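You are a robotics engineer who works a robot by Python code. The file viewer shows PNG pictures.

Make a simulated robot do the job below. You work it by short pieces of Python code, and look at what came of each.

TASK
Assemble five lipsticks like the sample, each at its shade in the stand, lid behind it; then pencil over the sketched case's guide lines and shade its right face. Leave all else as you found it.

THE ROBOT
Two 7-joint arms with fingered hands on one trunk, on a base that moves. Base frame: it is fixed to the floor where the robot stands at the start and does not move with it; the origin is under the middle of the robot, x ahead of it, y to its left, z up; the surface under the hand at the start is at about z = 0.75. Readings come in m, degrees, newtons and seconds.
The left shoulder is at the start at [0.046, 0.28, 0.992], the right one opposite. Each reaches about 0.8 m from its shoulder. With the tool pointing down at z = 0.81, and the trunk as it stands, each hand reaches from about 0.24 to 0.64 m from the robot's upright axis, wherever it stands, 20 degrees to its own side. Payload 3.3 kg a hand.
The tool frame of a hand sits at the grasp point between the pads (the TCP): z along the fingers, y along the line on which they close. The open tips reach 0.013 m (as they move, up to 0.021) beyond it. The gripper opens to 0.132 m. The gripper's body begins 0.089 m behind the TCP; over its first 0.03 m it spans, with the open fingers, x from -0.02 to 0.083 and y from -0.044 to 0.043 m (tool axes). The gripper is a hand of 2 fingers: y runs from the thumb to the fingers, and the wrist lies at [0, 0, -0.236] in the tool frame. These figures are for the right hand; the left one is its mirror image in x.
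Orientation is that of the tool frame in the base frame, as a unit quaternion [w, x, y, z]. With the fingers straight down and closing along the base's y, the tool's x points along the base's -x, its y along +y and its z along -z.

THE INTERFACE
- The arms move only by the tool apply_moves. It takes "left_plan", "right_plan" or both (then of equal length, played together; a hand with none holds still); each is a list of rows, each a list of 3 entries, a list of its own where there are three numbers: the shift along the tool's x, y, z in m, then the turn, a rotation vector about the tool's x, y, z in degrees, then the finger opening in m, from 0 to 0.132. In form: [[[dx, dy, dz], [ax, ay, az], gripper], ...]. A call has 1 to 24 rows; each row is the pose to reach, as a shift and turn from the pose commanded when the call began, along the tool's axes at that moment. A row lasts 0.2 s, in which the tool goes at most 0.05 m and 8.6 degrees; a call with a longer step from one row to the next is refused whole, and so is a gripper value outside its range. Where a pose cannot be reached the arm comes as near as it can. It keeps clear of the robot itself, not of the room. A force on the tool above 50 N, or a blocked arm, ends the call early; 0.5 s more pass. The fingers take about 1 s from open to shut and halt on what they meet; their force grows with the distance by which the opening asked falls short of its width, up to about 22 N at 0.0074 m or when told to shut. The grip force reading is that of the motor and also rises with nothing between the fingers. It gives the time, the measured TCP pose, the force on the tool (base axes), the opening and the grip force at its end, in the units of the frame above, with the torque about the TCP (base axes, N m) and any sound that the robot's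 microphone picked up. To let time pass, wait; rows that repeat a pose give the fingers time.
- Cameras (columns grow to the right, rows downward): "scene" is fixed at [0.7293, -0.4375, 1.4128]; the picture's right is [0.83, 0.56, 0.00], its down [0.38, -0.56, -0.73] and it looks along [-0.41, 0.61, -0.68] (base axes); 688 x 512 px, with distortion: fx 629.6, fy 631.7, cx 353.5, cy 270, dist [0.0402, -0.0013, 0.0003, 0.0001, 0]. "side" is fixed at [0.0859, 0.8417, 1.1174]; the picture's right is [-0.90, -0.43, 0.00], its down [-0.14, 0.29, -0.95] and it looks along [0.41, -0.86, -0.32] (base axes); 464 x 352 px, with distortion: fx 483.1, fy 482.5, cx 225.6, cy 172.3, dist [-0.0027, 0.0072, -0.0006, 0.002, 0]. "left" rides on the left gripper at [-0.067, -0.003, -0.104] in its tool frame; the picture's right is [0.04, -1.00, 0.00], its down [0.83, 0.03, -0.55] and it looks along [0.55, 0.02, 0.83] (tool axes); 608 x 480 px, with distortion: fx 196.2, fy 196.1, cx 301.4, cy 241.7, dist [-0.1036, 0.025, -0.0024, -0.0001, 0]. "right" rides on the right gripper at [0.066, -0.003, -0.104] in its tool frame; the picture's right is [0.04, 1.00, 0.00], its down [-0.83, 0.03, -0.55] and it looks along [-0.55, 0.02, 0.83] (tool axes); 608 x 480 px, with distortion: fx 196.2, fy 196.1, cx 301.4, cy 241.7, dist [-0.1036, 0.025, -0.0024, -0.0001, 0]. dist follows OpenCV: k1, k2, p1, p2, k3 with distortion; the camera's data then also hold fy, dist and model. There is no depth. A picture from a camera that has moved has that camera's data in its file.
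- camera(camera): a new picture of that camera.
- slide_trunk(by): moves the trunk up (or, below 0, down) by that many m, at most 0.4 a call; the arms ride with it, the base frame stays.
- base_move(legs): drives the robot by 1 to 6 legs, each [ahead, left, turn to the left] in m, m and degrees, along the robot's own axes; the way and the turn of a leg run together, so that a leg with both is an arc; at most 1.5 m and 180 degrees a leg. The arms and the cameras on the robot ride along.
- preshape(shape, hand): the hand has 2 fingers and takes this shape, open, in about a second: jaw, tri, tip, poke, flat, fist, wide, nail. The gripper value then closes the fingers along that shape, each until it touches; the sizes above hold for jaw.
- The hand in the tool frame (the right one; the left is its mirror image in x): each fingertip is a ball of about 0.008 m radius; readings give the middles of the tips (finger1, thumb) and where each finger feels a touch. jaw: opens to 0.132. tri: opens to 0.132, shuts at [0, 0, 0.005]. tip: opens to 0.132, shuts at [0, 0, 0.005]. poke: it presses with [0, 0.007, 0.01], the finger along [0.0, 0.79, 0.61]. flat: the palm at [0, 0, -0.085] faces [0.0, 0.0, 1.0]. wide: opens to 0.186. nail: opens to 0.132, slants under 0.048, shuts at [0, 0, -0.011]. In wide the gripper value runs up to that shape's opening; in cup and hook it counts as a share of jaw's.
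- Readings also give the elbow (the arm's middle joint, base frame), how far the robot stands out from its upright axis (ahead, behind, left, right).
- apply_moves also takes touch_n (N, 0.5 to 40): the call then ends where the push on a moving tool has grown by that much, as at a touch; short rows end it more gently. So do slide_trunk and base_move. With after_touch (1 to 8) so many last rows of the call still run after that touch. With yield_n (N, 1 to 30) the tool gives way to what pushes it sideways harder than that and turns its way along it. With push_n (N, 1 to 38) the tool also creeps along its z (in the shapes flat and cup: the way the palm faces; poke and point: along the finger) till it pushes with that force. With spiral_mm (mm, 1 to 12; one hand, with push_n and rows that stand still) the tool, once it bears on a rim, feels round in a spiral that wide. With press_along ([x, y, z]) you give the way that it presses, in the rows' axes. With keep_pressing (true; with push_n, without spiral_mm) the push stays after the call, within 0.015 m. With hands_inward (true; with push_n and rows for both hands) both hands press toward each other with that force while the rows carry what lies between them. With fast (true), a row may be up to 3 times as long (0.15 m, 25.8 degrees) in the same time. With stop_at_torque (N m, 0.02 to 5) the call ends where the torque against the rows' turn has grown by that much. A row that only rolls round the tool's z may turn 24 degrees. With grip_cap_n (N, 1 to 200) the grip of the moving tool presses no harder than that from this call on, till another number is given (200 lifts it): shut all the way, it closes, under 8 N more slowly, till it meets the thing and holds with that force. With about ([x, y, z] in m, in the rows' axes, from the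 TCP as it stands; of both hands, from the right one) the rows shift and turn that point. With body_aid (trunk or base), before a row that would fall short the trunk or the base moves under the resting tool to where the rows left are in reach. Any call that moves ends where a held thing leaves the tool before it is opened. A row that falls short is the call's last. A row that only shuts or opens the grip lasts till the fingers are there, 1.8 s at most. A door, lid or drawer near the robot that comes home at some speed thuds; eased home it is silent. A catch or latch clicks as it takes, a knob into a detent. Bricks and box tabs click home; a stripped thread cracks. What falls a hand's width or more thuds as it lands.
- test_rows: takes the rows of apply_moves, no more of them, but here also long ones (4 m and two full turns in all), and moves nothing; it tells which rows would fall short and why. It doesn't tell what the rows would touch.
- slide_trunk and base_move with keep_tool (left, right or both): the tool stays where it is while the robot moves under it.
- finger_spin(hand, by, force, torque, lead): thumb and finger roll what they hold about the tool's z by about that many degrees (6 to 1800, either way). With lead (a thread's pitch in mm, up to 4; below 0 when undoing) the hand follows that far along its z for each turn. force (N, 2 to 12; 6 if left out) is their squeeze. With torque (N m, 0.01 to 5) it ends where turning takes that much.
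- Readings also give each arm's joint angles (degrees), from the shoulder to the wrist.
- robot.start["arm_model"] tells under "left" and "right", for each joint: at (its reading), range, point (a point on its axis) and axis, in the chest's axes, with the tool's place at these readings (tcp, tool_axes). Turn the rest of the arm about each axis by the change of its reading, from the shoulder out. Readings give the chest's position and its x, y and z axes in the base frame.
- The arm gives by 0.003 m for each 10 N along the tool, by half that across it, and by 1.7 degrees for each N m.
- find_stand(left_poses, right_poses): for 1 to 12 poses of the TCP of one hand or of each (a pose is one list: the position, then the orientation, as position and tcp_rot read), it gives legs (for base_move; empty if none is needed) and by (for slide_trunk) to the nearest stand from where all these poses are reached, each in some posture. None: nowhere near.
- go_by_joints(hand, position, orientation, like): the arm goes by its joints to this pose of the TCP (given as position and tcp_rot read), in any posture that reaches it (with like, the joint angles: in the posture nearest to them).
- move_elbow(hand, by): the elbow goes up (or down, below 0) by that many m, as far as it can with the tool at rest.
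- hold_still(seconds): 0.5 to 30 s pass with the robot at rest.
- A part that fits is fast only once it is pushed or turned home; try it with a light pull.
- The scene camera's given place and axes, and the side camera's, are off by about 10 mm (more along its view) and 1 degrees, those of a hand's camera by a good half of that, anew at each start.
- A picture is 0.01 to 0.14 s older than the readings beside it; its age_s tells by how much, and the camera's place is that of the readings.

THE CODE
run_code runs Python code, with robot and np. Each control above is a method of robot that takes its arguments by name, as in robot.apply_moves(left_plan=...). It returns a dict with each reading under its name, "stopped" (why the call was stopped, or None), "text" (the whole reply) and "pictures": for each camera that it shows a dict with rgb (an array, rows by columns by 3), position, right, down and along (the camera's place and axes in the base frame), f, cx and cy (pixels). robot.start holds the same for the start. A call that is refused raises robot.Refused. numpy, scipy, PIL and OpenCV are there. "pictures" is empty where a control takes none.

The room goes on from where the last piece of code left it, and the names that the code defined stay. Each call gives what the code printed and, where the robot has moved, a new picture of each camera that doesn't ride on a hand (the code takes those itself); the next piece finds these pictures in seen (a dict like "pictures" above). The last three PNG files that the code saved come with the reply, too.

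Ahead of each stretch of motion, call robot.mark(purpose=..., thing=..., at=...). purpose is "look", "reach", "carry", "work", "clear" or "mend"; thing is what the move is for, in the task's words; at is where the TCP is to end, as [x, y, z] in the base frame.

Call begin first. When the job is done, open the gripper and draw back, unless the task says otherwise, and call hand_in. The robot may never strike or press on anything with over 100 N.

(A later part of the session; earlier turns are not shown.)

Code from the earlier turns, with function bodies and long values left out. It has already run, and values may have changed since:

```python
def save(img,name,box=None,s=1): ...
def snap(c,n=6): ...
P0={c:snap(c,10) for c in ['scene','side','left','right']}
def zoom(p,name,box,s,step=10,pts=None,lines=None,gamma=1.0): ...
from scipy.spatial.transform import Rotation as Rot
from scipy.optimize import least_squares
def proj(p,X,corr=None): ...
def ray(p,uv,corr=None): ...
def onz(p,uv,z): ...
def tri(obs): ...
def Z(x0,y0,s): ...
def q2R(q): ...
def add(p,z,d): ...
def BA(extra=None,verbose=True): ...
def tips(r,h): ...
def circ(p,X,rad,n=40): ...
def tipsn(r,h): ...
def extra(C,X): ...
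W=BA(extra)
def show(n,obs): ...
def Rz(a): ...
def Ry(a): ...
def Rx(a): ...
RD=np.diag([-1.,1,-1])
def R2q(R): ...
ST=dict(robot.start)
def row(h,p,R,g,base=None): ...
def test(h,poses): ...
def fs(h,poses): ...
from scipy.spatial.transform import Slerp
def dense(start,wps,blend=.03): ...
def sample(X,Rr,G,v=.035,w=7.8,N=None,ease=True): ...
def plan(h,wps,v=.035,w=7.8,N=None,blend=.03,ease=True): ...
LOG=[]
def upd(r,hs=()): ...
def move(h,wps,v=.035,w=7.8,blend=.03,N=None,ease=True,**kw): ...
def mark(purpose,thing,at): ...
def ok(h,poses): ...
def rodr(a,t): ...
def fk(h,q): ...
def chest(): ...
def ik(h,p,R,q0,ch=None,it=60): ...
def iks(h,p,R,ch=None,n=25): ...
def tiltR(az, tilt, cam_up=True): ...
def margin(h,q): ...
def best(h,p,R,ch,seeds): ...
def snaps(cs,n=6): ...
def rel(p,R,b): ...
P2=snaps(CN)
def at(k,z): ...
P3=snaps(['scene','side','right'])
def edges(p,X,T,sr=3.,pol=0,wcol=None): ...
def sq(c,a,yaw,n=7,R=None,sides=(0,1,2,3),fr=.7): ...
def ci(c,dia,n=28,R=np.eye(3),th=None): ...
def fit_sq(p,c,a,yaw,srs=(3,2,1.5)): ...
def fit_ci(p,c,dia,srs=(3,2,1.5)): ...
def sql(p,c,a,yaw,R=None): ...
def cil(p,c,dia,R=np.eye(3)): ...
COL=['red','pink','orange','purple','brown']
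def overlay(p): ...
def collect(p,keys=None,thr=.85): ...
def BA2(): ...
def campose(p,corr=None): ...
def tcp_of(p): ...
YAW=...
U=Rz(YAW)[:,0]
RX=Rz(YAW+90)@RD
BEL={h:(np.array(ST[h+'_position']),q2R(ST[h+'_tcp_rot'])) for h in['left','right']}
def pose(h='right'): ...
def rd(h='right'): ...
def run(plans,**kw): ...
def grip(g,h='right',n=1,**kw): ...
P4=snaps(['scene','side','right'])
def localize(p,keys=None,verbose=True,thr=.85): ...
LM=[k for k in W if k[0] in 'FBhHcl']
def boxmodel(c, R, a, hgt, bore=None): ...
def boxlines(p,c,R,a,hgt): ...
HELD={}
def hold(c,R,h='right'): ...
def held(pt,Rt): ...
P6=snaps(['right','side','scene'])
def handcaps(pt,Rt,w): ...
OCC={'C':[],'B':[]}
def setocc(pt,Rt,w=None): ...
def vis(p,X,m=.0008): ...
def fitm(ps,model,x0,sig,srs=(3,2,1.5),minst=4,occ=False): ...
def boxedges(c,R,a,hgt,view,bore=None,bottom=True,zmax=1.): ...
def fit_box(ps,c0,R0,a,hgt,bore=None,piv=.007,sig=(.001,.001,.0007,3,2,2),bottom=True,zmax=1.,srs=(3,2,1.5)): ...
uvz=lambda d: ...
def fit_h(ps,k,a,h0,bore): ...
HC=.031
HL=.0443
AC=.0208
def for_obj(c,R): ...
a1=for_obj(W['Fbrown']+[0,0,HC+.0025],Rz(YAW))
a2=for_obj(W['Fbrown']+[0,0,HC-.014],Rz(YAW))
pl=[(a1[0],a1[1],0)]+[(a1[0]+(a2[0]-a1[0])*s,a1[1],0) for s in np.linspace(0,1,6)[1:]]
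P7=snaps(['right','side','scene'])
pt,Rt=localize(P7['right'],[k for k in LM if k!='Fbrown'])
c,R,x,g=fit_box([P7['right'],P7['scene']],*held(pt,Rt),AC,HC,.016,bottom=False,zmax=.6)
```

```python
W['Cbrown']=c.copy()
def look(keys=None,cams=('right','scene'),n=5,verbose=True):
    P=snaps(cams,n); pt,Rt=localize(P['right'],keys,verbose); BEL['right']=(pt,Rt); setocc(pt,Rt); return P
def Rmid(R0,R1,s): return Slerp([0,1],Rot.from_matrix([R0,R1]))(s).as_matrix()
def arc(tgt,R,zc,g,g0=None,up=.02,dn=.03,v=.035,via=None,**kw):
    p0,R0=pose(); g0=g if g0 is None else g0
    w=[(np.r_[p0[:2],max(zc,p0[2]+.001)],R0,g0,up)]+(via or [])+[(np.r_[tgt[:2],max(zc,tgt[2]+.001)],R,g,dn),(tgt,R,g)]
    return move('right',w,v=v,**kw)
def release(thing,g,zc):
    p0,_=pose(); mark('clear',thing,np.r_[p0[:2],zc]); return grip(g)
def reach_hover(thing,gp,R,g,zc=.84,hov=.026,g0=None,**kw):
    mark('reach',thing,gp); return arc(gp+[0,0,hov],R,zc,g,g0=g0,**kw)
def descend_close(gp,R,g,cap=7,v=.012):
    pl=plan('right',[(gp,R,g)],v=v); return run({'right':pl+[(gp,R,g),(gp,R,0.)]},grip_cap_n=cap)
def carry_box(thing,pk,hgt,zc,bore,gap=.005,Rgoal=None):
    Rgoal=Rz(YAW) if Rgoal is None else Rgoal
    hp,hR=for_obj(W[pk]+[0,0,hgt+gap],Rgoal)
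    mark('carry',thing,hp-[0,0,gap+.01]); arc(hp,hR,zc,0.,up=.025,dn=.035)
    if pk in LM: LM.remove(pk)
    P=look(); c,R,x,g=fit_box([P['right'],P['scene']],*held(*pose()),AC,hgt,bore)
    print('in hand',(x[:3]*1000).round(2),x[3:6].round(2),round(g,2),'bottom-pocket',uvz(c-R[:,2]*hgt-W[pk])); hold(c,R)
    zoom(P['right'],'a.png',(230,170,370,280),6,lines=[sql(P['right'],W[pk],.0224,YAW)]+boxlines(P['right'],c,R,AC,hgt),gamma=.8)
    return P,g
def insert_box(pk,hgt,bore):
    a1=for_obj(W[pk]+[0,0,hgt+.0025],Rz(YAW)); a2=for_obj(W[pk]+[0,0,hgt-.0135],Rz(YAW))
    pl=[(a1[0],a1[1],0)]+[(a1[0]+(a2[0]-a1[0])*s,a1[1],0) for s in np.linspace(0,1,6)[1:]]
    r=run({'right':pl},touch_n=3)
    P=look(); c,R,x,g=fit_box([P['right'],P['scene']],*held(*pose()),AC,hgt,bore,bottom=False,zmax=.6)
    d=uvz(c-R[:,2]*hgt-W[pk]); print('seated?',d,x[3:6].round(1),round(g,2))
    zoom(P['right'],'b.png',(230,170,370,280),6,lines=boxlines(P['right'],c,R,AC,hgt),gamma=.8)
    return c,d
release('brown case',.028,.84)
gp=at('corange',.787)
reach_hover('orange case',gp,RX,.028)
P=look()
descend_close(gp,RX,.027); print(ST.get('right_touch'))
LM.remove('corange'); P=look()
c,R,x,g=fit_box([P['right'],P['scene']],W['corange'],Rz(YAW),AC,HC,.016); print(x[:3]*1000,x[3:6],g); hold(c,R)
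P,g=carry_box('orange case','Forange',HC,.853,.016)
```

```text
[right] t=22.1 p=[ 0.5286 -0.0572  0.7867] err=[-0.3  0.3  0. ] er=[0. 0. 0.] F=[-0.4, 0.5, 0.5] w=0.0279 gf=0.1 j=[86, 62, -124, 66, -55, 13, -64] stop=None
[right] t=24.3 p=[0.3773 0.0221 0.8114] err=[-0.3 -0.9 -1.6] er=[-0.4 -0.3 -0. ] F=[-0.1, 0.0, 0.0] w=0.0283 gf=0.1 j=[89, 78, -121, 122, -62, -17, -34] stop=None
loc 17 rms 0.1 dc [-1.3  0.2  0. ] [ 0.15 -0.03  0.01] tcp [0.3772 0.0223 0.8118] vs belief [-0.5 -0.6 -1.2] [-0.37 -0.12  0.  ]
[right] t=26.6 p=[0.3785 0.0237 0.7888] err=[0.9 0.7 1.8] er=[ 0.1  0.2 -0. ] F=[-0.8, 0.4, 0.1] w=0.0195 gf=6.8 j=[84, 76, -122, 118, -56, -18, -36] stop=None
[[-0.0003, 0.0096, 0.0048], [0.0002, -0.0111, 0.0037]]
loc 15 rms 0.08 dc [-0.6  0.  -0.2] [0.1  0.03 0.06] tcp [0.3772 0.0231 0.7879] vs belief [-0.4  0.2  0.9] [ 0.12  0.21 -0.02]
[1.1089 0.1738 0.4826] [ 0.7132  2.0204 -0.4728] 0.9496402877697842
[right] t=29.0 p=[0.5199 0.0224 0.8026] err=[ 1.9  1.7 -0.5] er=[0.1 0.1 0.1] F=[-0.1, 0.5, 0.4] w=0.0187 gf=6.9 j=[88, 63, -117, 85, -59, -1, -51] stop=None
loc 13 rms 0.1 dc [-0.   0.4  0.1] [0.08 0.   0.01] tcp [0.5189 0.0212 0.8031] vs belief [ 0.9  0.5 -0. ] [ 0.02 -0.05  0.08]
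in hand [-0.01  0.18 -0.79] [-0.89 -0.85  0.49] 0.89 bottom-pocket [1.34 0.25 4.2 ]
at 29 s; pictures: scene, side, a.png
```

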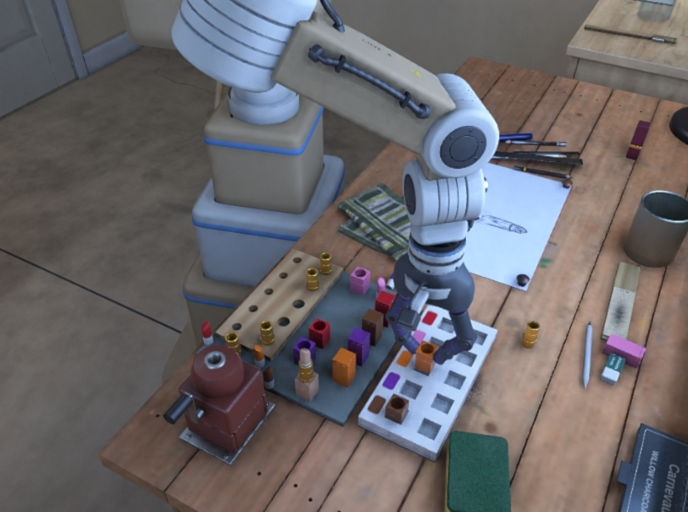

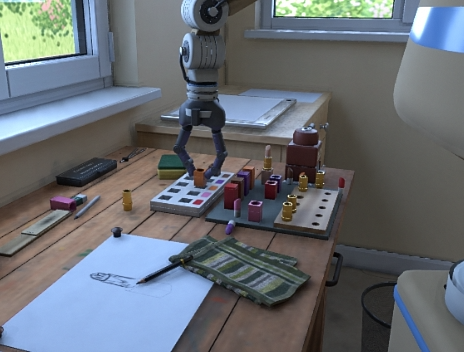

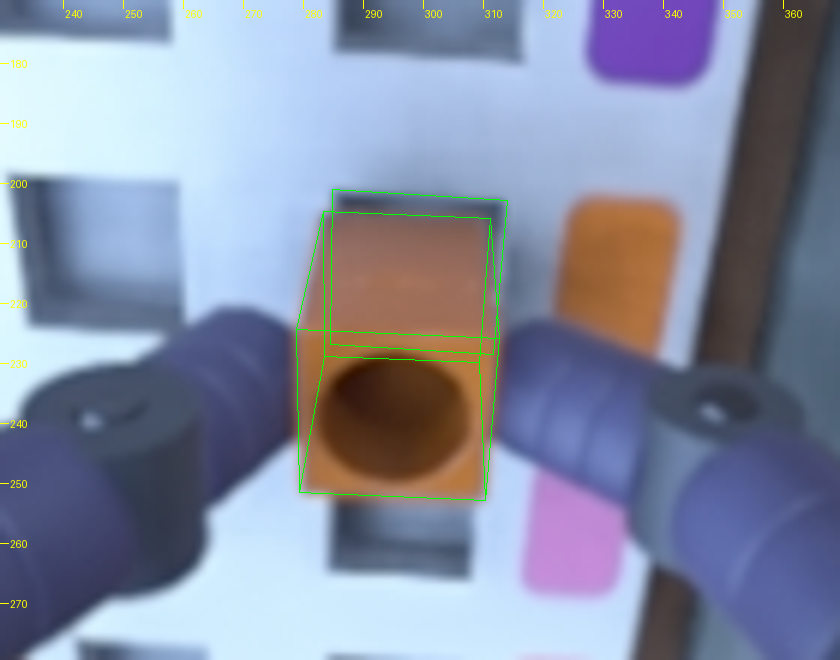

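```python
def pick_box(thing,k,R,hgt,bore,zc=.84,g=.028):
    gp=at(k,W[k][2]-.0017)
    reach_hover(thing,gp,R,g,zc=zc)
    P=look()
    descend_close(gp,R,g-.001); print(ST.get('right_touch'))
    LM.remove(k); P=look()
    c,Rr,x,gd=fit_box([P['right'],P['scene']],W[k],Rz(YAW),AC,hgt,bore,sig=(.001,.001,.0004,1.5,2,2)); print('grasped',(x[:3]*1000).round(2),x[3:6].round(2),round(gd,2)); hold(c,Rr)
    assert .016<ST['right_gripper_width']<.022
c,d=insert_box('Forange',HC,.016)
assert d[2]<-8.5
W['Corange']=c
release('orange case',.028,.84)
pick_box('red case','cred',RX,HC,.016)
P,g=carry_box('red case','Fred',HC,.853,.016)
```

```text
[right] t=30.9 p=[0.5192 0.0206 0.79  ] err=[1.  0.2 4.5] er=[ 0.1 -0.3  0.2] F=[-0.4, 0.8, 1.4] w=0.0187 gf=7.3 j=[85, 62, -117, 82, -57, 1, -52] stop=stopped in row 6 (right hand): the force on the tool changed by as much as was asked; the commanded pose now lies on the row's line, as far along as the tool got
loc 13 rms 0.12 dc [ 0.4  1.2 -0.6] [0.24 0.04 0.  ] tcp [0.5186 0.0202 0.7893] vs belief [-0.6 -0.4 -0.7] [-0.05 -0.04 -0.13]
seated? [ 0.31  0.6  -9.67] [ 1.   0.4 -0.1] 0.91
[right] t=32.0 p=[0.5191 0.0205 0.7897] err=[0.5 0.3 0.4] er=[0.  0.  0.1] F=[0.8, -0.7, -0.2] w=0.028 gf=0.1 j=[85, 62, -117, 82, -56, 1, -52] stop=None
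[right] t=33.9 p=[ 0.381  -0.0157  0.8119] err=[-0.9 -0.9 -1. ] er=[-0.   0.2 -0. ] F=[0.7, 0.2, 0.8] w=0.0292 gf=0.1 j=[86, 86, -116, 119, -62, -15, -44] stop=None
loc 14 rms 0.14 dc [-1.3 -0.2 -0.6] [0.14 0.04 0.01] tcp [ 0.3797 -0.0155  0.8123] vs belief [-2.2 -0.7 -0.6] [-0.1   0.23  0.03]
[right] t=36.1 p=[ 0.3827 -0.0133  0.7871] err=[0.8 1.5 0.2] er=[-0.   0.2 -0. ] F=[-0.8, 0.1, 0.5] w=0.0193 gf=7.0 j=[82, 83, -118, 114, -56, -16, -46] stop=None
[[-0.0004, 0.0111, 0.0048], [0.0, -0.0101, 0.004]]
loc 11 rms 0.1 dc [-0.  -0.4 -0.8] [0.07 0.06 0.03] tcp [ 0.3824 -0.0149  0.7874] vs belief [ 0.5 -0.   0.5] [-0.02  0.22 -0.  ]
grasped [0.94 0.37 0.33] [ 0.26  0.84 -0.26] 0.94
[right] t=39.3 p=[0.5122 0.0997 0.8047] err=[ 1.8 -0.1  1.8] er=[ 0.2 -0.2 -0.3] F=[-0.1, 0.6, 0.2] w=0.0185 gf=6.9 j=[86, 53, -112, 87, -63, -3, -39] stop=None
loc 9 rms 0.2 dc [-0.5  0.7 -0.7] [-0.04 -0.11 -0.06] tcp [0.5115 0.0991 0.8041] vs belief [ 1.1 -0.7  1.2] [ 0.26 -0.3  -0.34]
in hand [ 0.12  0.05 -0.29] [-0.78  0.58  0.3 ] 0.92 bottom-pocket [ 1.07 -0.96  5.88]
at 39 s; pictures: scene, side, b.png, a.png
```

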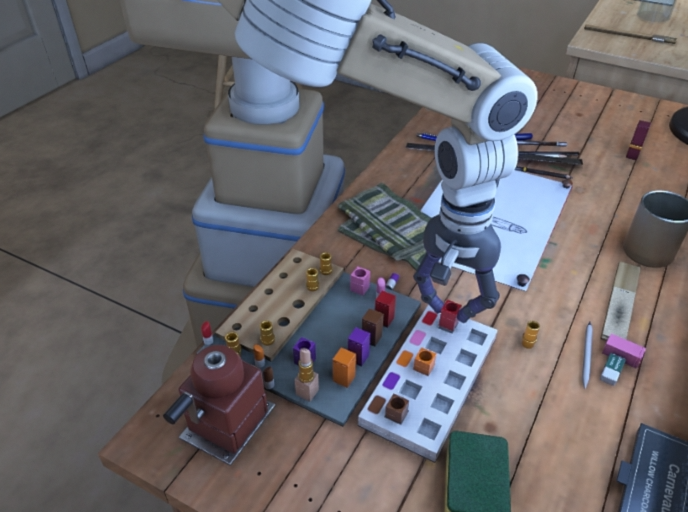

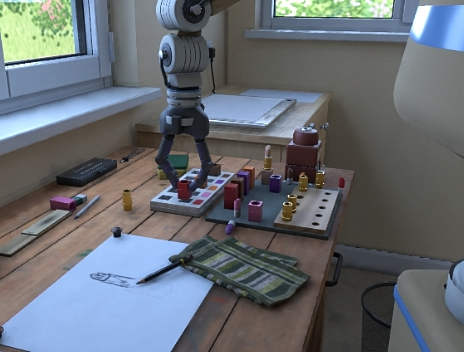

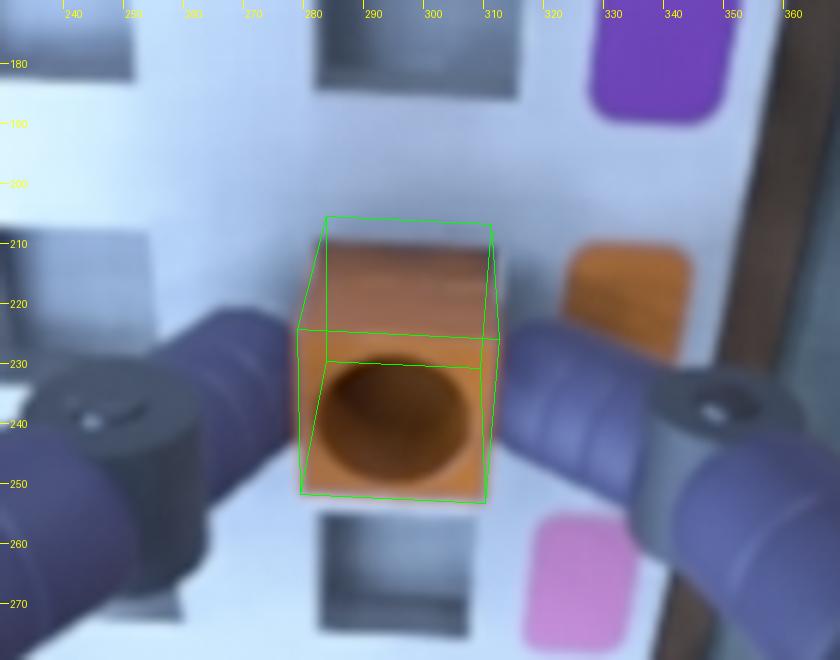

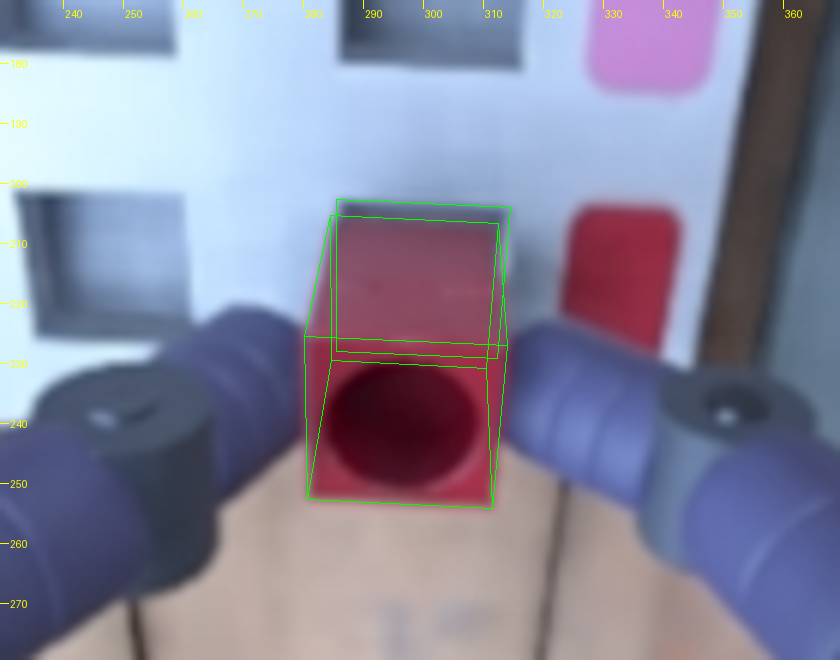

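```python
def pick_box(thing,k,R,hgt,bore,zc=.84,g=.028):
    gp=at(k,W[k][2]-.0017)
    reach_hover(thing,gp,R,g,zc=zc)
    P=look()
    descend_close(gp,R,g-.001); print(ST.get('right_touch'))
    LM.remove(k); P=look()
    c,Rr,x,gd=fit_box([P['right'],P['scene']],W[k],R@RX.T@Rz(YAW),AC,hgt,bore,sig=(.001,.001,.0004,1.5,2,2)); print('grasped',(x[:3]*1000).round(2),x[3:6].round(2),round(gd,2)); hold(c,Rr)
    assert .016<ST['right_gripper_width']<.022
c,d=insert_box('Fred',HC,.016)
assert d[2]<-8.5
W['Cred']=c
RV=Rz(YAW)@RD
gp=at('cpink',.787)
print(test('right',[(pose()[0]+[0,0,.05],RX),(gp+[0,0,.053],RV),(gp,RV),(gp+[0,0,.066],RV)]))
```

```text
[right] t=41.1 p=[0.5107 0.0995 0.7875] err=[ 0.4 -0.1  2.8] er=[-0.3  0.   0. ] F=[-0.6, 0.6, 1.4] w=0.0187 gf=7.4 j=[83, 53, -112, 86, -60, -4, -40] stop=stopped in row 6 (right hand): the force on the tool changed by as much as was asked; the commanded pose now lies on the row's line, as far along as the tool got
loc 5 rms 0.14 dc [ 0.7 -0.1 -0.6] [ 0.01 -0.17 -0.02] tcp [0.5098 0.0997 0.7888] vs belief [-0.9  0.2  1.3] [ 0.11 -0.24 -0.09]
seated? [-0.16  0.41 -9.08] [ 0.3 -0.2 -0.5] 0.92
every row is in reach
right fingertips at the last pose, as now bent (base frame): [[0.369, 0.115, 0.849], [0.373, 0.082, 0.849]]
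at 41 s; pictures: scene, side, b.png
```

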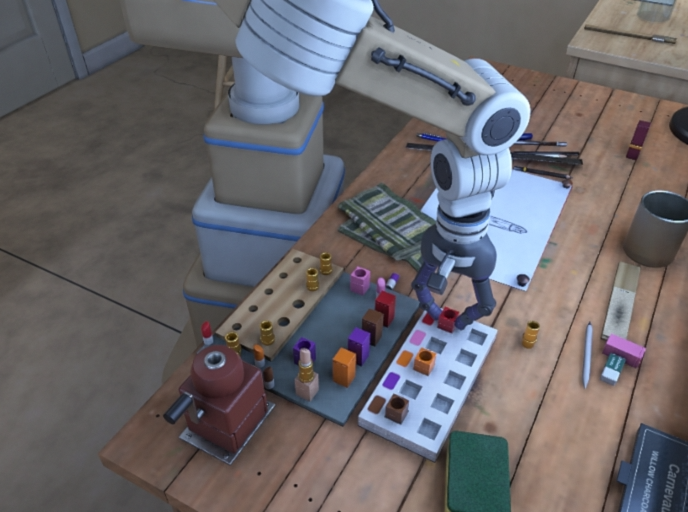

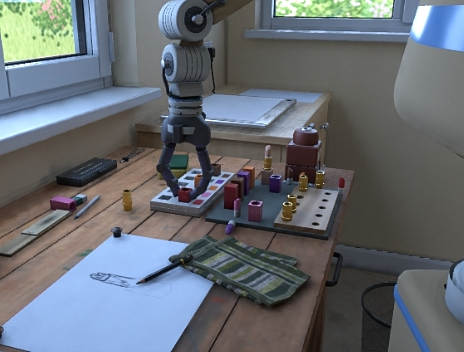

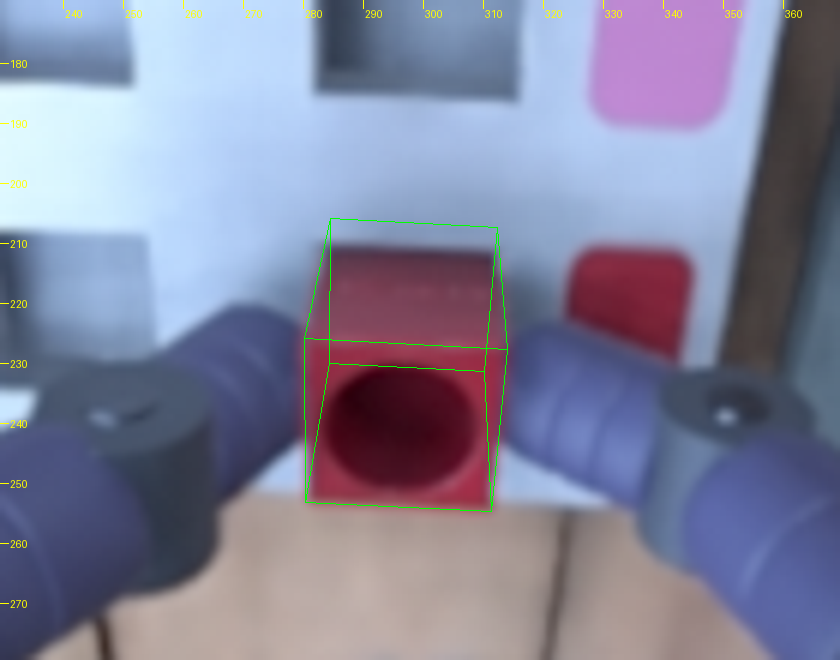

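```python
def rect(c,a,b,yaw):
    R=Rz(yaw); X=[];T=[]
    for s in np.linspace(-.6,.6,6):
        for e in(-1,1):
            X+=[c+R@[e*a/2,s*b/2,0],c+R@[s*a/2,e*b/2,0]]; T+=[R[:,1],R[:,0]]
    return np.array(X),np.array(T)
def fit_rect(ps,c,a,b,srs=(3,2,1.5)):
    x,g=fitm(ps,lambda x,p:rect(np.array([x[0],x[1],c[2]]),x[2],x[3],YAW),[c[0],c[1],a,b],[.003,.003,.002,.002],srs); return np.array([x[0],x[1],c[2]]),x[2],x[3],g
for col in COL:
    c0=W['F'+col]-U*.0255
    o=[fit_rect([p],c0,.016,.026) for p in [P0['scene'],P3['right'],P2['right']]]
    print(col,[(uvz(q[0]-W['F'+col])[:2],round(q[1]*1000,1),round(q[2]*1000,1),round(q[3],2)) for q in o])
```

```text
red [(array([-26.46,   0.44]), np.float64(14.7), np.float64(24.3), np.float64(1.0)), (array([-25.77,   0.2 ]), np.float64(14.8), np.float64(24.9), np.float64(1.0)), (array([-26.11,   0.02]), np.float64(14.1), np.float64(23.3), np.float64(1.0))]
pink [(array([-26.4,   0.3]), np.float64(15.1), np.float64(26.0), np.float64(1.0)), (array([-25.81,   0.03]), np.float64(15.1), np.float64(25.7), np.float64(1.0)), (array([-28.54,  -0.43]), np.float64(19.9), np.float64(25.3), np.float64(0.92))]
orange [(array([-26.39,   0.38]), np.float64(15.1), np.float64(25.2), np.float64(1.0)), (array([-25.86,  -0.04]), np.float64(15.1), np.float64(25.5), np.float64(1.0)), (array([-25.85,  -0.27]), np.float64(14.4), np.float64(24.4), np.float64(1.0))]
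purple [(array([-26.35,   0.32]), np.float64(14.9), np.float64(25.2), np.float64(1.0)), (array([-25.91,  -0.18]), np.float64(15.1), np.float64(24.3), np.float64(0.96)), (array([-25.91,  -0.37]), np.float64(14.2), np.float64(23.9), np.float64(1.0))]
brown [(array([-26.32,   0.32]), np.float64(15.0), np.float64(25.1), np.float64(1.0)), (array([-25.5,   0. ]), np.float64(16.0), np.float64(26.0), np.float64(0.0)), (array([-25.89,  -0.24]), np.float64(14.5), np.float64(23.4), np.float64(1.0))]
at 41 s; pictures: none, as the robot has not moved
```

```python
for col in COL: W['w'+col]=W['F'+col]-U*.0259; LM.append('w'+col)
def collect(p,keys=None,thr=.85):
    out={}
    for k in (keys or W):
        if k[0] not in 'FBclhHwLC': continue
        R,t=campose(p)
        if ((W[k]-t)@R)[2]<.05: continue
        uv=proj(p,W[k])[0]; H,Wd=p['rgb'].shape[:2]
        if not(14<uv[0]<Wd-14 and 14<uv[1]<H-14): continue
        if k[0] in 'FB': c,a,y,g=fit_sq(p,W[k],.0224,YAW,(3,1.5)); okk=abs(a-.0223)<.001
        elif k[0] in 'lL': c,a,y,g=fit_sq(p,W[k],.0205,YAW,(3,1.5)); okk=abs(a-.0205)<.001
        elif k[0] in 'cC': c,a,g=fit_ci(p,W[k],.016,(3,1.5)); okk=abs(a-.016)<.001
        elif k[0]=='w': c,a,b,g=fit_rect([p],W[k],.015,.025,(3,1.5)); okk=abs(a-.015)<.001 and abs(b-.025)<.0015
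        else: c,a,g=fit_ci(p,W[k],.012 if k[0]=='h' else .016,(3,1.5)); okk=abs(a-(.012 if k[0]=='h' else .016))<.0015
        if okk and g>thr and np.linalg.norm(c-W[k])<.003: out[k]=proj(p,c)[0]
    return out
release('red case',.028,.84)
pick_box('pink case','cpink',RV,HC,.016,g=.03)
P,g=carry_box('pink case','Fpink',HC,.853,.016)
```

```text
[right] t=42.3 p=[0.5106 0.0994 0.7871] err=[ 0.8 -0.3 -1.7] er=[-0.1  0.2  0.1] F=[-0.2, -0.3, 0.5] w=0.0276 gf=0.0 j=[83, 53, -112, 86, -60, -4, -40] stop=None
[right] t=45.9 p=[0.3681 0.0983 0.8124] err=[-1.1 -0.2 -0.5] er=[-0.1  0.3  0.3] F=[0.4, -0.5, -0.4] w=0.0304 gf=0.1 j=[77, 64, -104, 125, -71, -20, 74] stop=None
loc 12 rms 0.13 dc [-0.4  1.2  0. ] [ 0.01 -0.01 -0.11] tcp [0.3684 0.0987 0.813 ] vs belief [-0.8  0.2  0.2] [-0.29  0.41  0.32]
[right] t=48.2 p=[0.3716 0.0982 0.787 ] err=[ 2.4 -0.3  0.1] er=[ 0.2  0.  -0. ] F=[0.1, -0.3, 0.1] w=0.0189 gf=7.2 j=[76, 63, -109, 121, -64, -22, 71] stop=None
[[0.0004, 0.0108, 0.0046], [-0.0004, -0.0098, 0.0039]]
loc 9 rms 0.17 dc [-0.3 -0.2 -0.1] [ 0.08 -0.14 -0.09] tcp [0.3702 0.0984 0.7868] vs belief [ 1.  -0.1 -0.1] [ 0.07  0.04 -0.14]
grasped [ 0.63 -0.03  0.69] [ 0.53 -1.24  0.23] 0.94
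[right] t=52.1 p=[0.5155 0.0633 0.8028] err=[0.6 1.7 0.8] er=[ 0.1 -0.1  0.2] F=[0.4, 0.2, 0.0] w=0.0179 gf=7.3 j=[85, 56, -111, 82, -64, 0, -46] stop=None
loc 13 rms 0.27 dc [ 1.2  0.8 -0.7] [ 0.13  0.06 -0.  ] tcp [0.5154 0.0618 0.8037] vs belief [0.6 0.2 1.7] [ 0.23 -0.15  0.14]
in hand [-0.24 -0.13 -0.29] [ 0.43  0.9  -1.2 ] 0.93 bottom-pocket [0.06 0.33 6.4 ]
at 52 s; pictures: scene, side, a.png
```

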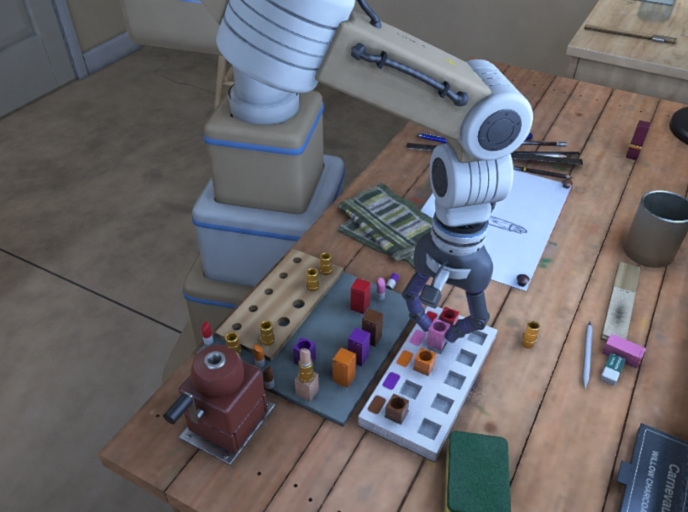

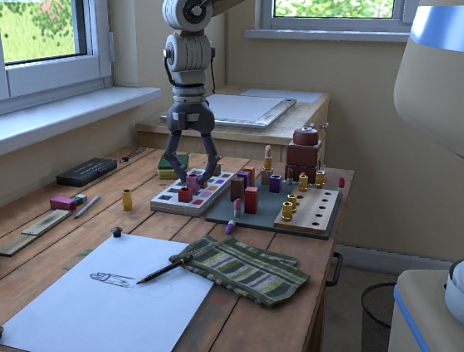

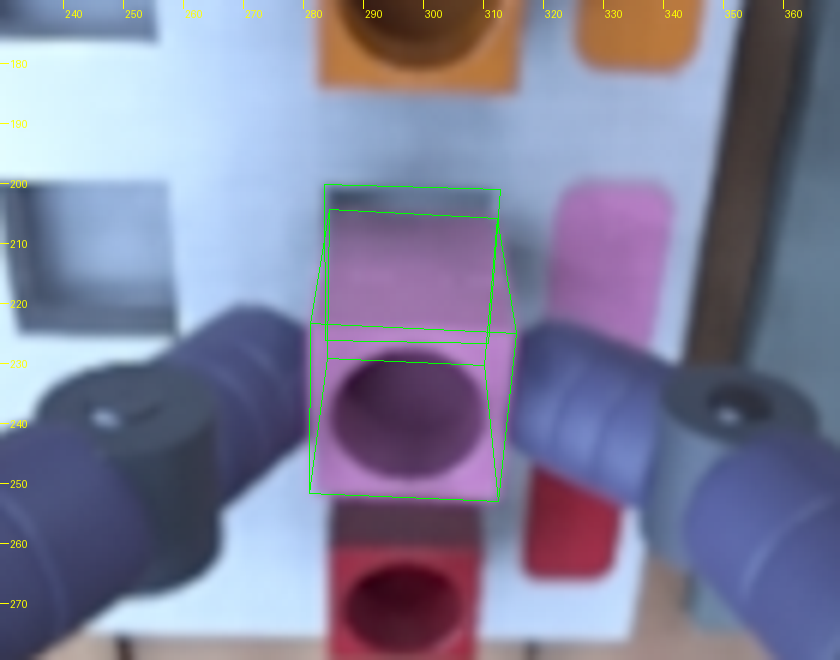

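```python
for t in LOG[-5:]:
    print([l for l in t.split('\n') if not l.startswith(('left','chest','robot','stands','trunk','right_joint','right_elbow','right_shape','right joints'))])
Q=snaps(['scene','side'])
zoom(Q['scene'],'a.png',(190,240,440,430),5,gamma=.8,lines=[sql(Q['scene'],W[k],.0205,YAW) for k in['lred','lbrown','lpurple','lorange','cpurple']])
zoom(Q['side'],'b.png',(140,135,360,245),6,gamma=.7)
save(P['right']['rgb'],'r.png',None,2)
```

```text
['time: 41.1', 'right_position: [0.5107, 0.0995, 0.7875]', 'right_tcp_rot: [-0.009, 0.745, -0.667, 0.005]', 'right_contact_force: [-0.6, 0.6, 1.4]', 'right_ft_torque: [0.01, -0.06, 0.04]', 'right_gripper_width: 0.0187', 'right_gripper_force: 7.4', 'right_fingertips: [[-0.0001, 0.0164, 0.0034], [-0.0002, -0.0172, 0.0039]]', 'right_touch: [[0.0002, 0.011, 0.0043], [0.0005, -0.0096, 0.0041]]', "stopped in row 6 (right hand): the force on the tool changed by as much as was asked; the commanded pose now lies on the row's line, as far along as the tool got"]
['time: 42.3', 'right_position: [0.5106, 0.0994, 0.7871]', 'right_tcp_rot: [-0.009, 0.745, -0.667, 0.005]', 'right_contact_force: [-0.2, -0.3, 0.5]', 'right_mean force: [-0.08, 0.13, 0.85]', 'right_ft_torque: [0.01, -0.02, -0.03]', 'right_gripper_width: 0.0276', 'right_gripper_force: 0.0', 'right_fingertips: [[0.0001, 0.0213, 0.0053], [-0.0007, -0.0218, 0.005]]']
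['time: 45.9', 'right_position: [0.3681, 0.0983, 0.8124]', 'right_tcp_rot: [-0.003, -0.058, 0.998, -0.001]', 'right_contact_force: [0.4, -0.5, -0.4]', 'right_ft_torque: [-0.01, 0.03, -0.04]', 'right_gripper_width: 0.0304', 'right_gripper_force: 0.1', 'right_fingertips: [[-0.0001, 0.0233, 0.0056], [-0.0003, -0.0224, 0.0048]]']
['time: 48.2', 'right_position: [0.3716, 0.0982, 0.787]', 'right_tcp_rot: [0.0, -0.055, 0.998, 0.002]', 'right_contact_force: [0.1, -0.3, 0.1]', 'right_mean force: [0.09, -0.02, 0.1]', 'right_ft_torque: [-0.06, -0.03, 0.0]', 'right_gripper_width: 0.0189', 'right_gripper_force: 7.2', 'right_fingertips: [[0.0, 0.0174, 0.0058], [0.0001, -0.0156, 0.0036]]', 'right_touch: [[0.0004, 0.0108, 0.0046], [-0.0004, -0.0098, 0.0039]]']
['time: 52.1', 'right_position: [0.5155, 0.0633, 0.8028]', 'right_tcp_rot: [0.011, 0.744, -0.668, -0.004]', 'right_contact_force: [0.4, 0.2, 0.0]', 'right_ft_torque: [-0.02, 0.0, 0.03]', 'right_gripper_width: 0.0179', 'right_gripper_force: 7.3', 'right_fingertips: [[0.0, 0.0174, 0.0058], [0.0001, -0.0156, 0.0036]]', 'right_touch: [[0.0011, 0.0112, 0.0053], [-0.0005, -0.0098, 0.0042]]']
at 52 s; pictures: a.png, b.png, r.png
```

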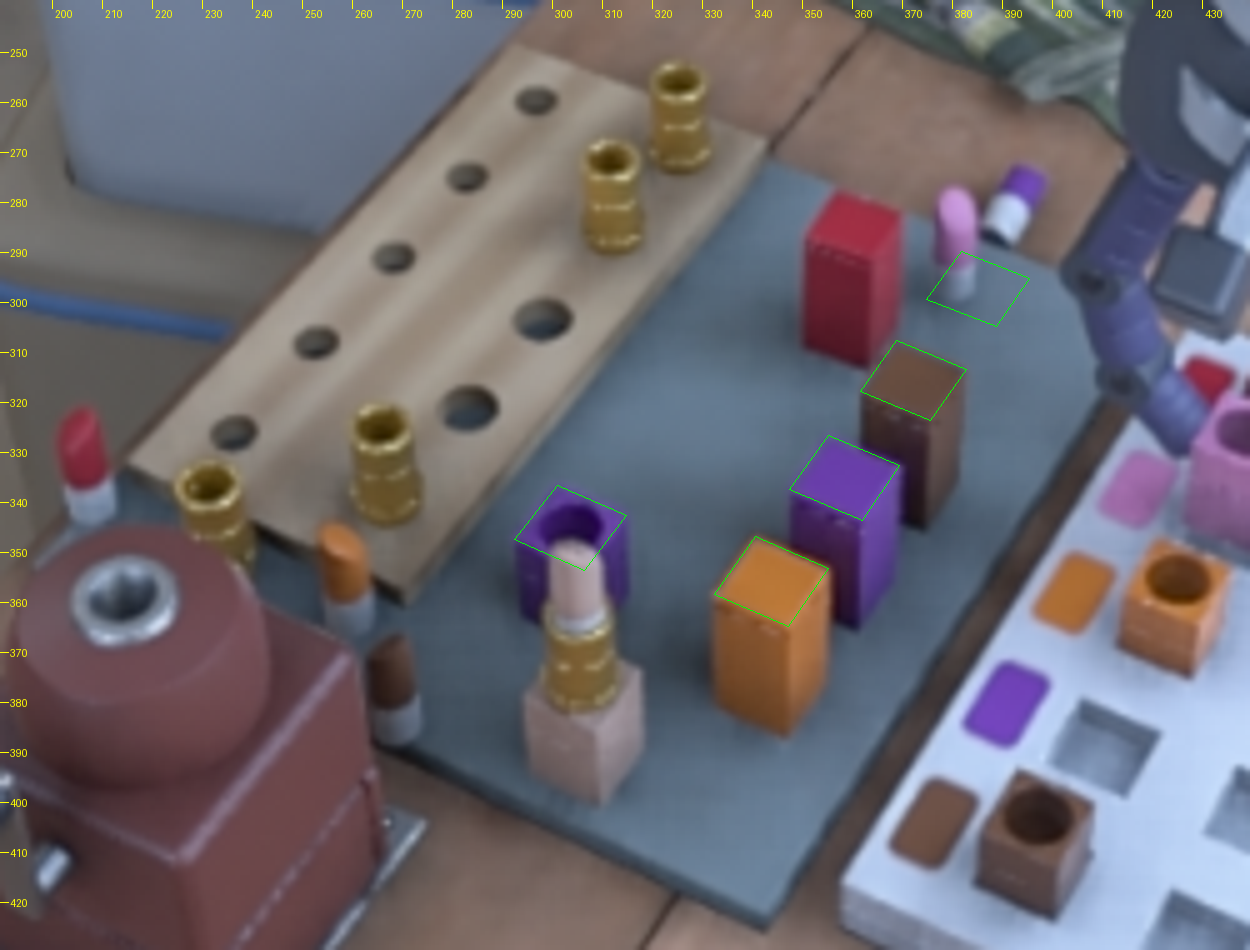

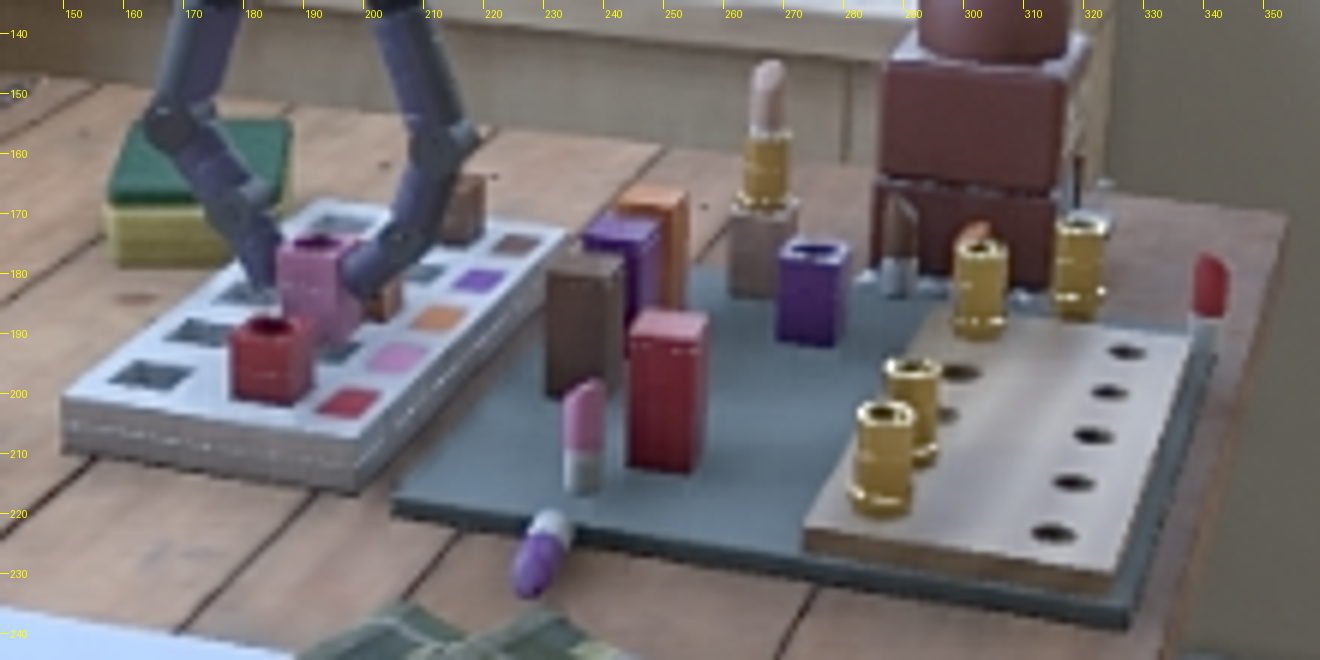

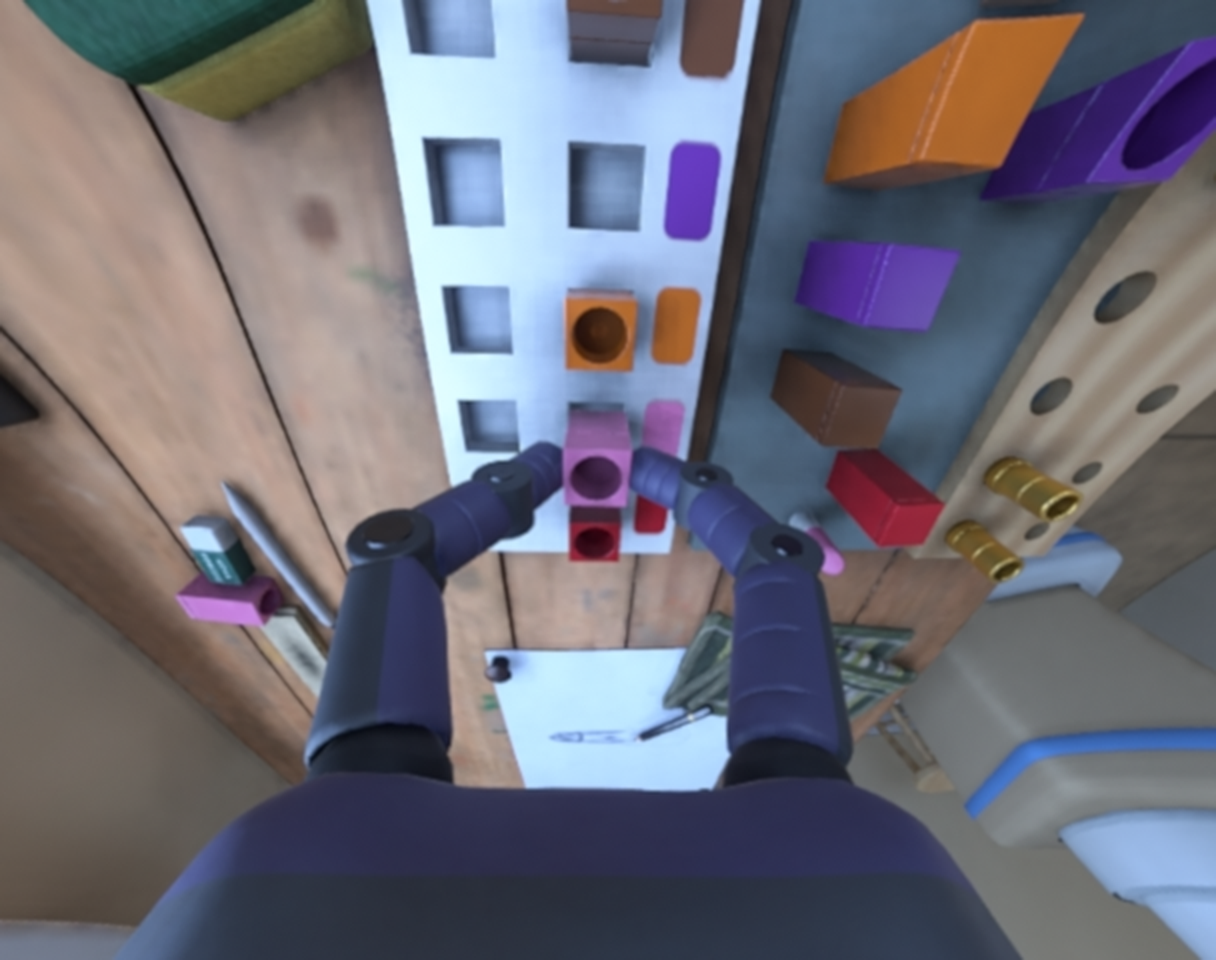

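```python
c0=onz(Q['scene'],Z(190,240,5)(852,222),W['lred'][2])
c,R,x,g=fit_box([Q['scene'],P['right']],c0,Rz(YAW),AC,HL,sig=(.002,.002,.0002,.2,.2,8)); print(c,x[3:6],g,c-W['lred'])
W['lred']=np.r_[c[:2],W['lred'][2]]; OY={'lred':float(YAW+x[5])}
c,d=insert_box('Fpink',HC,.016)
assert d[2]<-8.5
W['Cpink']=c
def pick_box(thing,k,R,hgt,bore,zc=.84,g=.028,**kw):
    R0=R@RX.T@Rz(YAW); sg=(.002,.002,.0002,.2,.2,5)
    p=snaps(['scene'])['scene']; c,_,x,gd=fit_box([p],W[k],R0,AC,hgt,bore,sig=sg); print('pre',(x[:3]*1000).round(1),x[5].round(1),round(gd,2))
    assert gd>.6 and np.abs(x[:2]).max()<.002
    gp=at(k,W[k][2]-.0017)
    reach_hover(thing,gp,R,g,zc=zc,**kw)
    LM.remove(k); P=look()
    c,_,x,gd=fit_box([P['right']],W[k],R0,AC,hgt,bore,sig=sg); print('hover',(x[:3]*1000).round(1),x[5].round(1),round(gd,2))
    zoom(P['right'],'c.png',(230,150,370,280),5,lines=boxlines(P['right'],c,_,AC,hgt),gamma=.8)
    assert gd>.7 and np.abs(x[:2]).max()<.002
    gp[:2]=c[:2]; W[k][:2]=c[:2]
    descend_close(gp,R,g-.001); print(ST.get('right_touch'))
    P=look()
    c,Rr,x,gd=fit_box([P['right'],P['scene']],W[k],R0,AC,hgt,bore,sig=(.001,.001,.0004,1.5,2,2)); print('grasped',(x[:3]*1000).round(2),x[3:6].round(2),round(gd,2)); hold(c,Rr)
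    assert .016<ST['right_gripper_width']<.022
release('pink case',.028,.84)
pick_box('purple case','cpurple',RX,HC,.016)
P,g=carry_box('purple case','Fpurple',HC,.853,.016)
```

```text
[0.3902 0.0681 0.8016] [0.0183 0.1702 2.9373] 0.9485294117647058 [-0.0409  0.0012 -0.0002]
[right] t=53.9 p=[0.5155 0.0613 0.7885] err=[ 0.5 -0.4  4.8] er=[ 0.2 -0.1 -0.1] F=[-1.1, 0.2, 1.2] w=0.0179 gf=7.0 j=[82, 56, -112, 82, -62, -1, -47] stop=stopped in row 6 (right hand): the force on the tool changed by as much as was asked; the commanded pose now lies on the row's line, as far along as the tool got
loc 10 rms 0.28 dc [-1.1 -0.2  0.2] [0.03 0.04 0.1 ] tcp [0.5159 0.0611 0.7881] vs belief [ 0.4 -0.2 -0.4] [-0.03  0.07  0.02]
seated? [ 0.38 -0.49 -8.31] [ 0.9  0.8 -0. ] 0.92
Traceback (most recent call last):
  File "code36", line 6, in <module>
    assert d[2]<-8.5
           ^^^^^^^^^
AssertionError
at 54 s; pictures: scene, side, b.png
```

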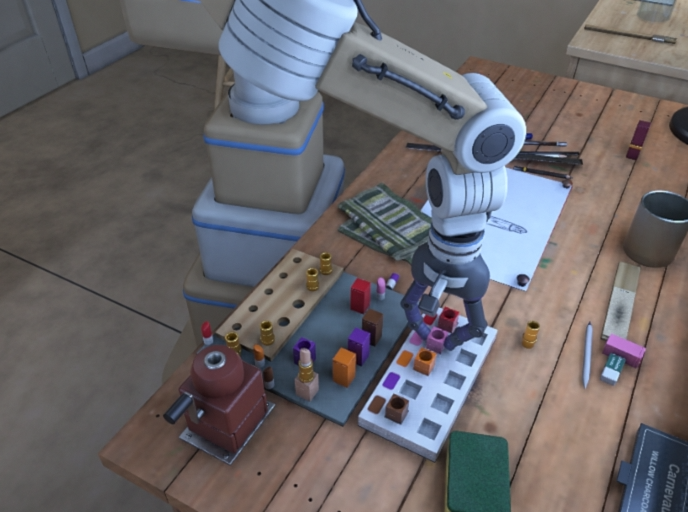

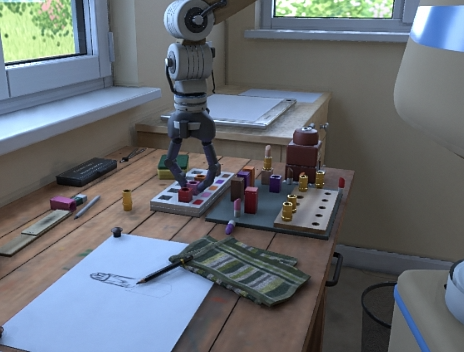

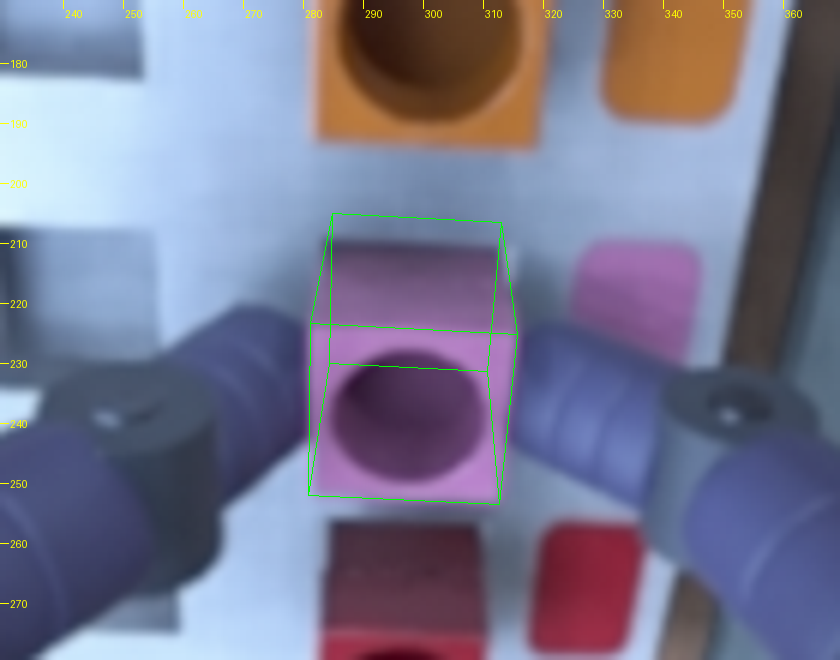

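```python
W['Cpink']=c
def pick_box(thing,k,R,hgt,bore,zc=.84,g=.028,**kw):
    R0=R@RX.T@Rz(YAW); sg=(.002,.002,.0002,.2,.2,5)
    p=snaps(['scene'])['scene']; c,_,x,gd=fit_box([p],W[k],R0,AC,hgt,bore,sig=sg); print('pre',(x[:3]*1000).round(1),x[5].round(1),round(gd,2))
    assert gd>.5 and np.abs(x[:2]).max()<.002
    gp=at(k,W[k][2]-.0017)
    reach_hover(thing,gp,R,g,zc=zc,**kw)
    LM.remove(k); P=look()
    c,_,x,gd=fit_box([P['right']],W[k],R0,AC,hgt,bore,sig=sg); print('hover',(x[:3]*1000).round(1),x[5].round(1),round(gd,2))
    zoom(P['right'],'c.png',(230,150,370,280),5,lines=boxlines(P['right'],c,_,AC,hgt),gamma=.8)
    assert gd>.7 and np.abs(x[:2]).max()<.002
    gp[:2]=c[:2]; W[k][:2]=c[:2]
    descend_close(gp,R,g-.001); print(ST.get('right_touch'))
    P=look()
    c,Rr,x,gd=fit_box([P['right'],P['scene']],W[k],R0,AC,hgt,bore,sig=(.001,.001,.0004,1.5,2,2)); print('grasped',(x[:3]*1000).round(2),x[3:6].round(2),round(gd,2)); hold(c,Rr)
    assert .016<ST['right_gripper_width']<.022
release('pink case',.028,.84)
pick_box('purple case','cpurple',RX,HC,.016)
P,g=carry_box('purple case','Fpurple',HC,.853,.016)
```

```text
[right] t=54.9 p=[0.5155 0.0612 0.788 ] err=[-0.4  0.1 -0.1] er=[ 0.  -0.1 -0. ] F=[0.2, 0.8, 0.4] w=0.028 gf=0.3 j=[82, 56, -112, 82, -62, -1, -47] stop=None
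pre [ 0.3 -0.  -0. ] 5.1 0.81
[right] t=57.1 p=[ 0.3839 -0.0524  0.8127] err=[-2.1  0.2 -0.2] er=[-0.3 -0.  -0.2] F=[-1.1, 0.4, 0.8] w=0.0289 gf=0.1 j=[82, 91, -112, 114, -61, -12, -53] stop=None
loc 13 rms 0.2 dc [0.1 0.6 0.9] [-0.04  0.01  0.16] tcp [ 0.3839 -0.053   0.8122] vs belief [-2.2 -0.4 -0.7] [-0.3   0.01 -0.15]
hover [-0.2  0.1 -0. ] -0.0 0.87
[right] t=59.2 p=[ 0.3883 -0.0519  0.7872] err=[2.5 0.6 0.3] er=[0.4 0.1 0.1] F=[0.3, -0.7, -0.3] w=0.0192 gf=6.6 j=[78, 88, -114, 110, -54, -12, -55] stop=None
[[0.0, 0.0114, 0.0049], [0.0008, -0.0108, 0.0038]]
loc 8 rms 0.08 dc [-0.5  0.3  0.1] [-0.01  0.01  0.1 ] tcp [ 0.3862 -0.0514  0.7872] vs belief [0.3 1.1 0.3] [ 0.33 -0.09  0.09]
grasped [1.22 0.32 0.07] [ 0.59  1.69 -0.33] 0.91
[right] t=61.5 p=[ 0.5233 -0.0201  0.8008] err=[ 0.2 -1.8 -2.1] er=[-0.3  0.4  0.2] F=[-0.1, 0.2, -0.8] w=0.0191 gf=7.3 j=[81, 67, -109, 80, -61, 0, -60] stop=None
loc 13 rms 0.2 dc [-0.8  0.3 -0.8] [0.15 0.04 0.02] tcp [ 0.522  -0.0199  0.8016] vs belief [-1.  -1.6 -1.3] [-0.28  0.4   0.16]
in hand [ 0.03 -0.32  0.34] [-0.41 -0.7   0.58] 0.89 bottom-pocket [-1.09 -2.07  4.06]
at 61 s; pictures: scene, side, c.png, a.png
```

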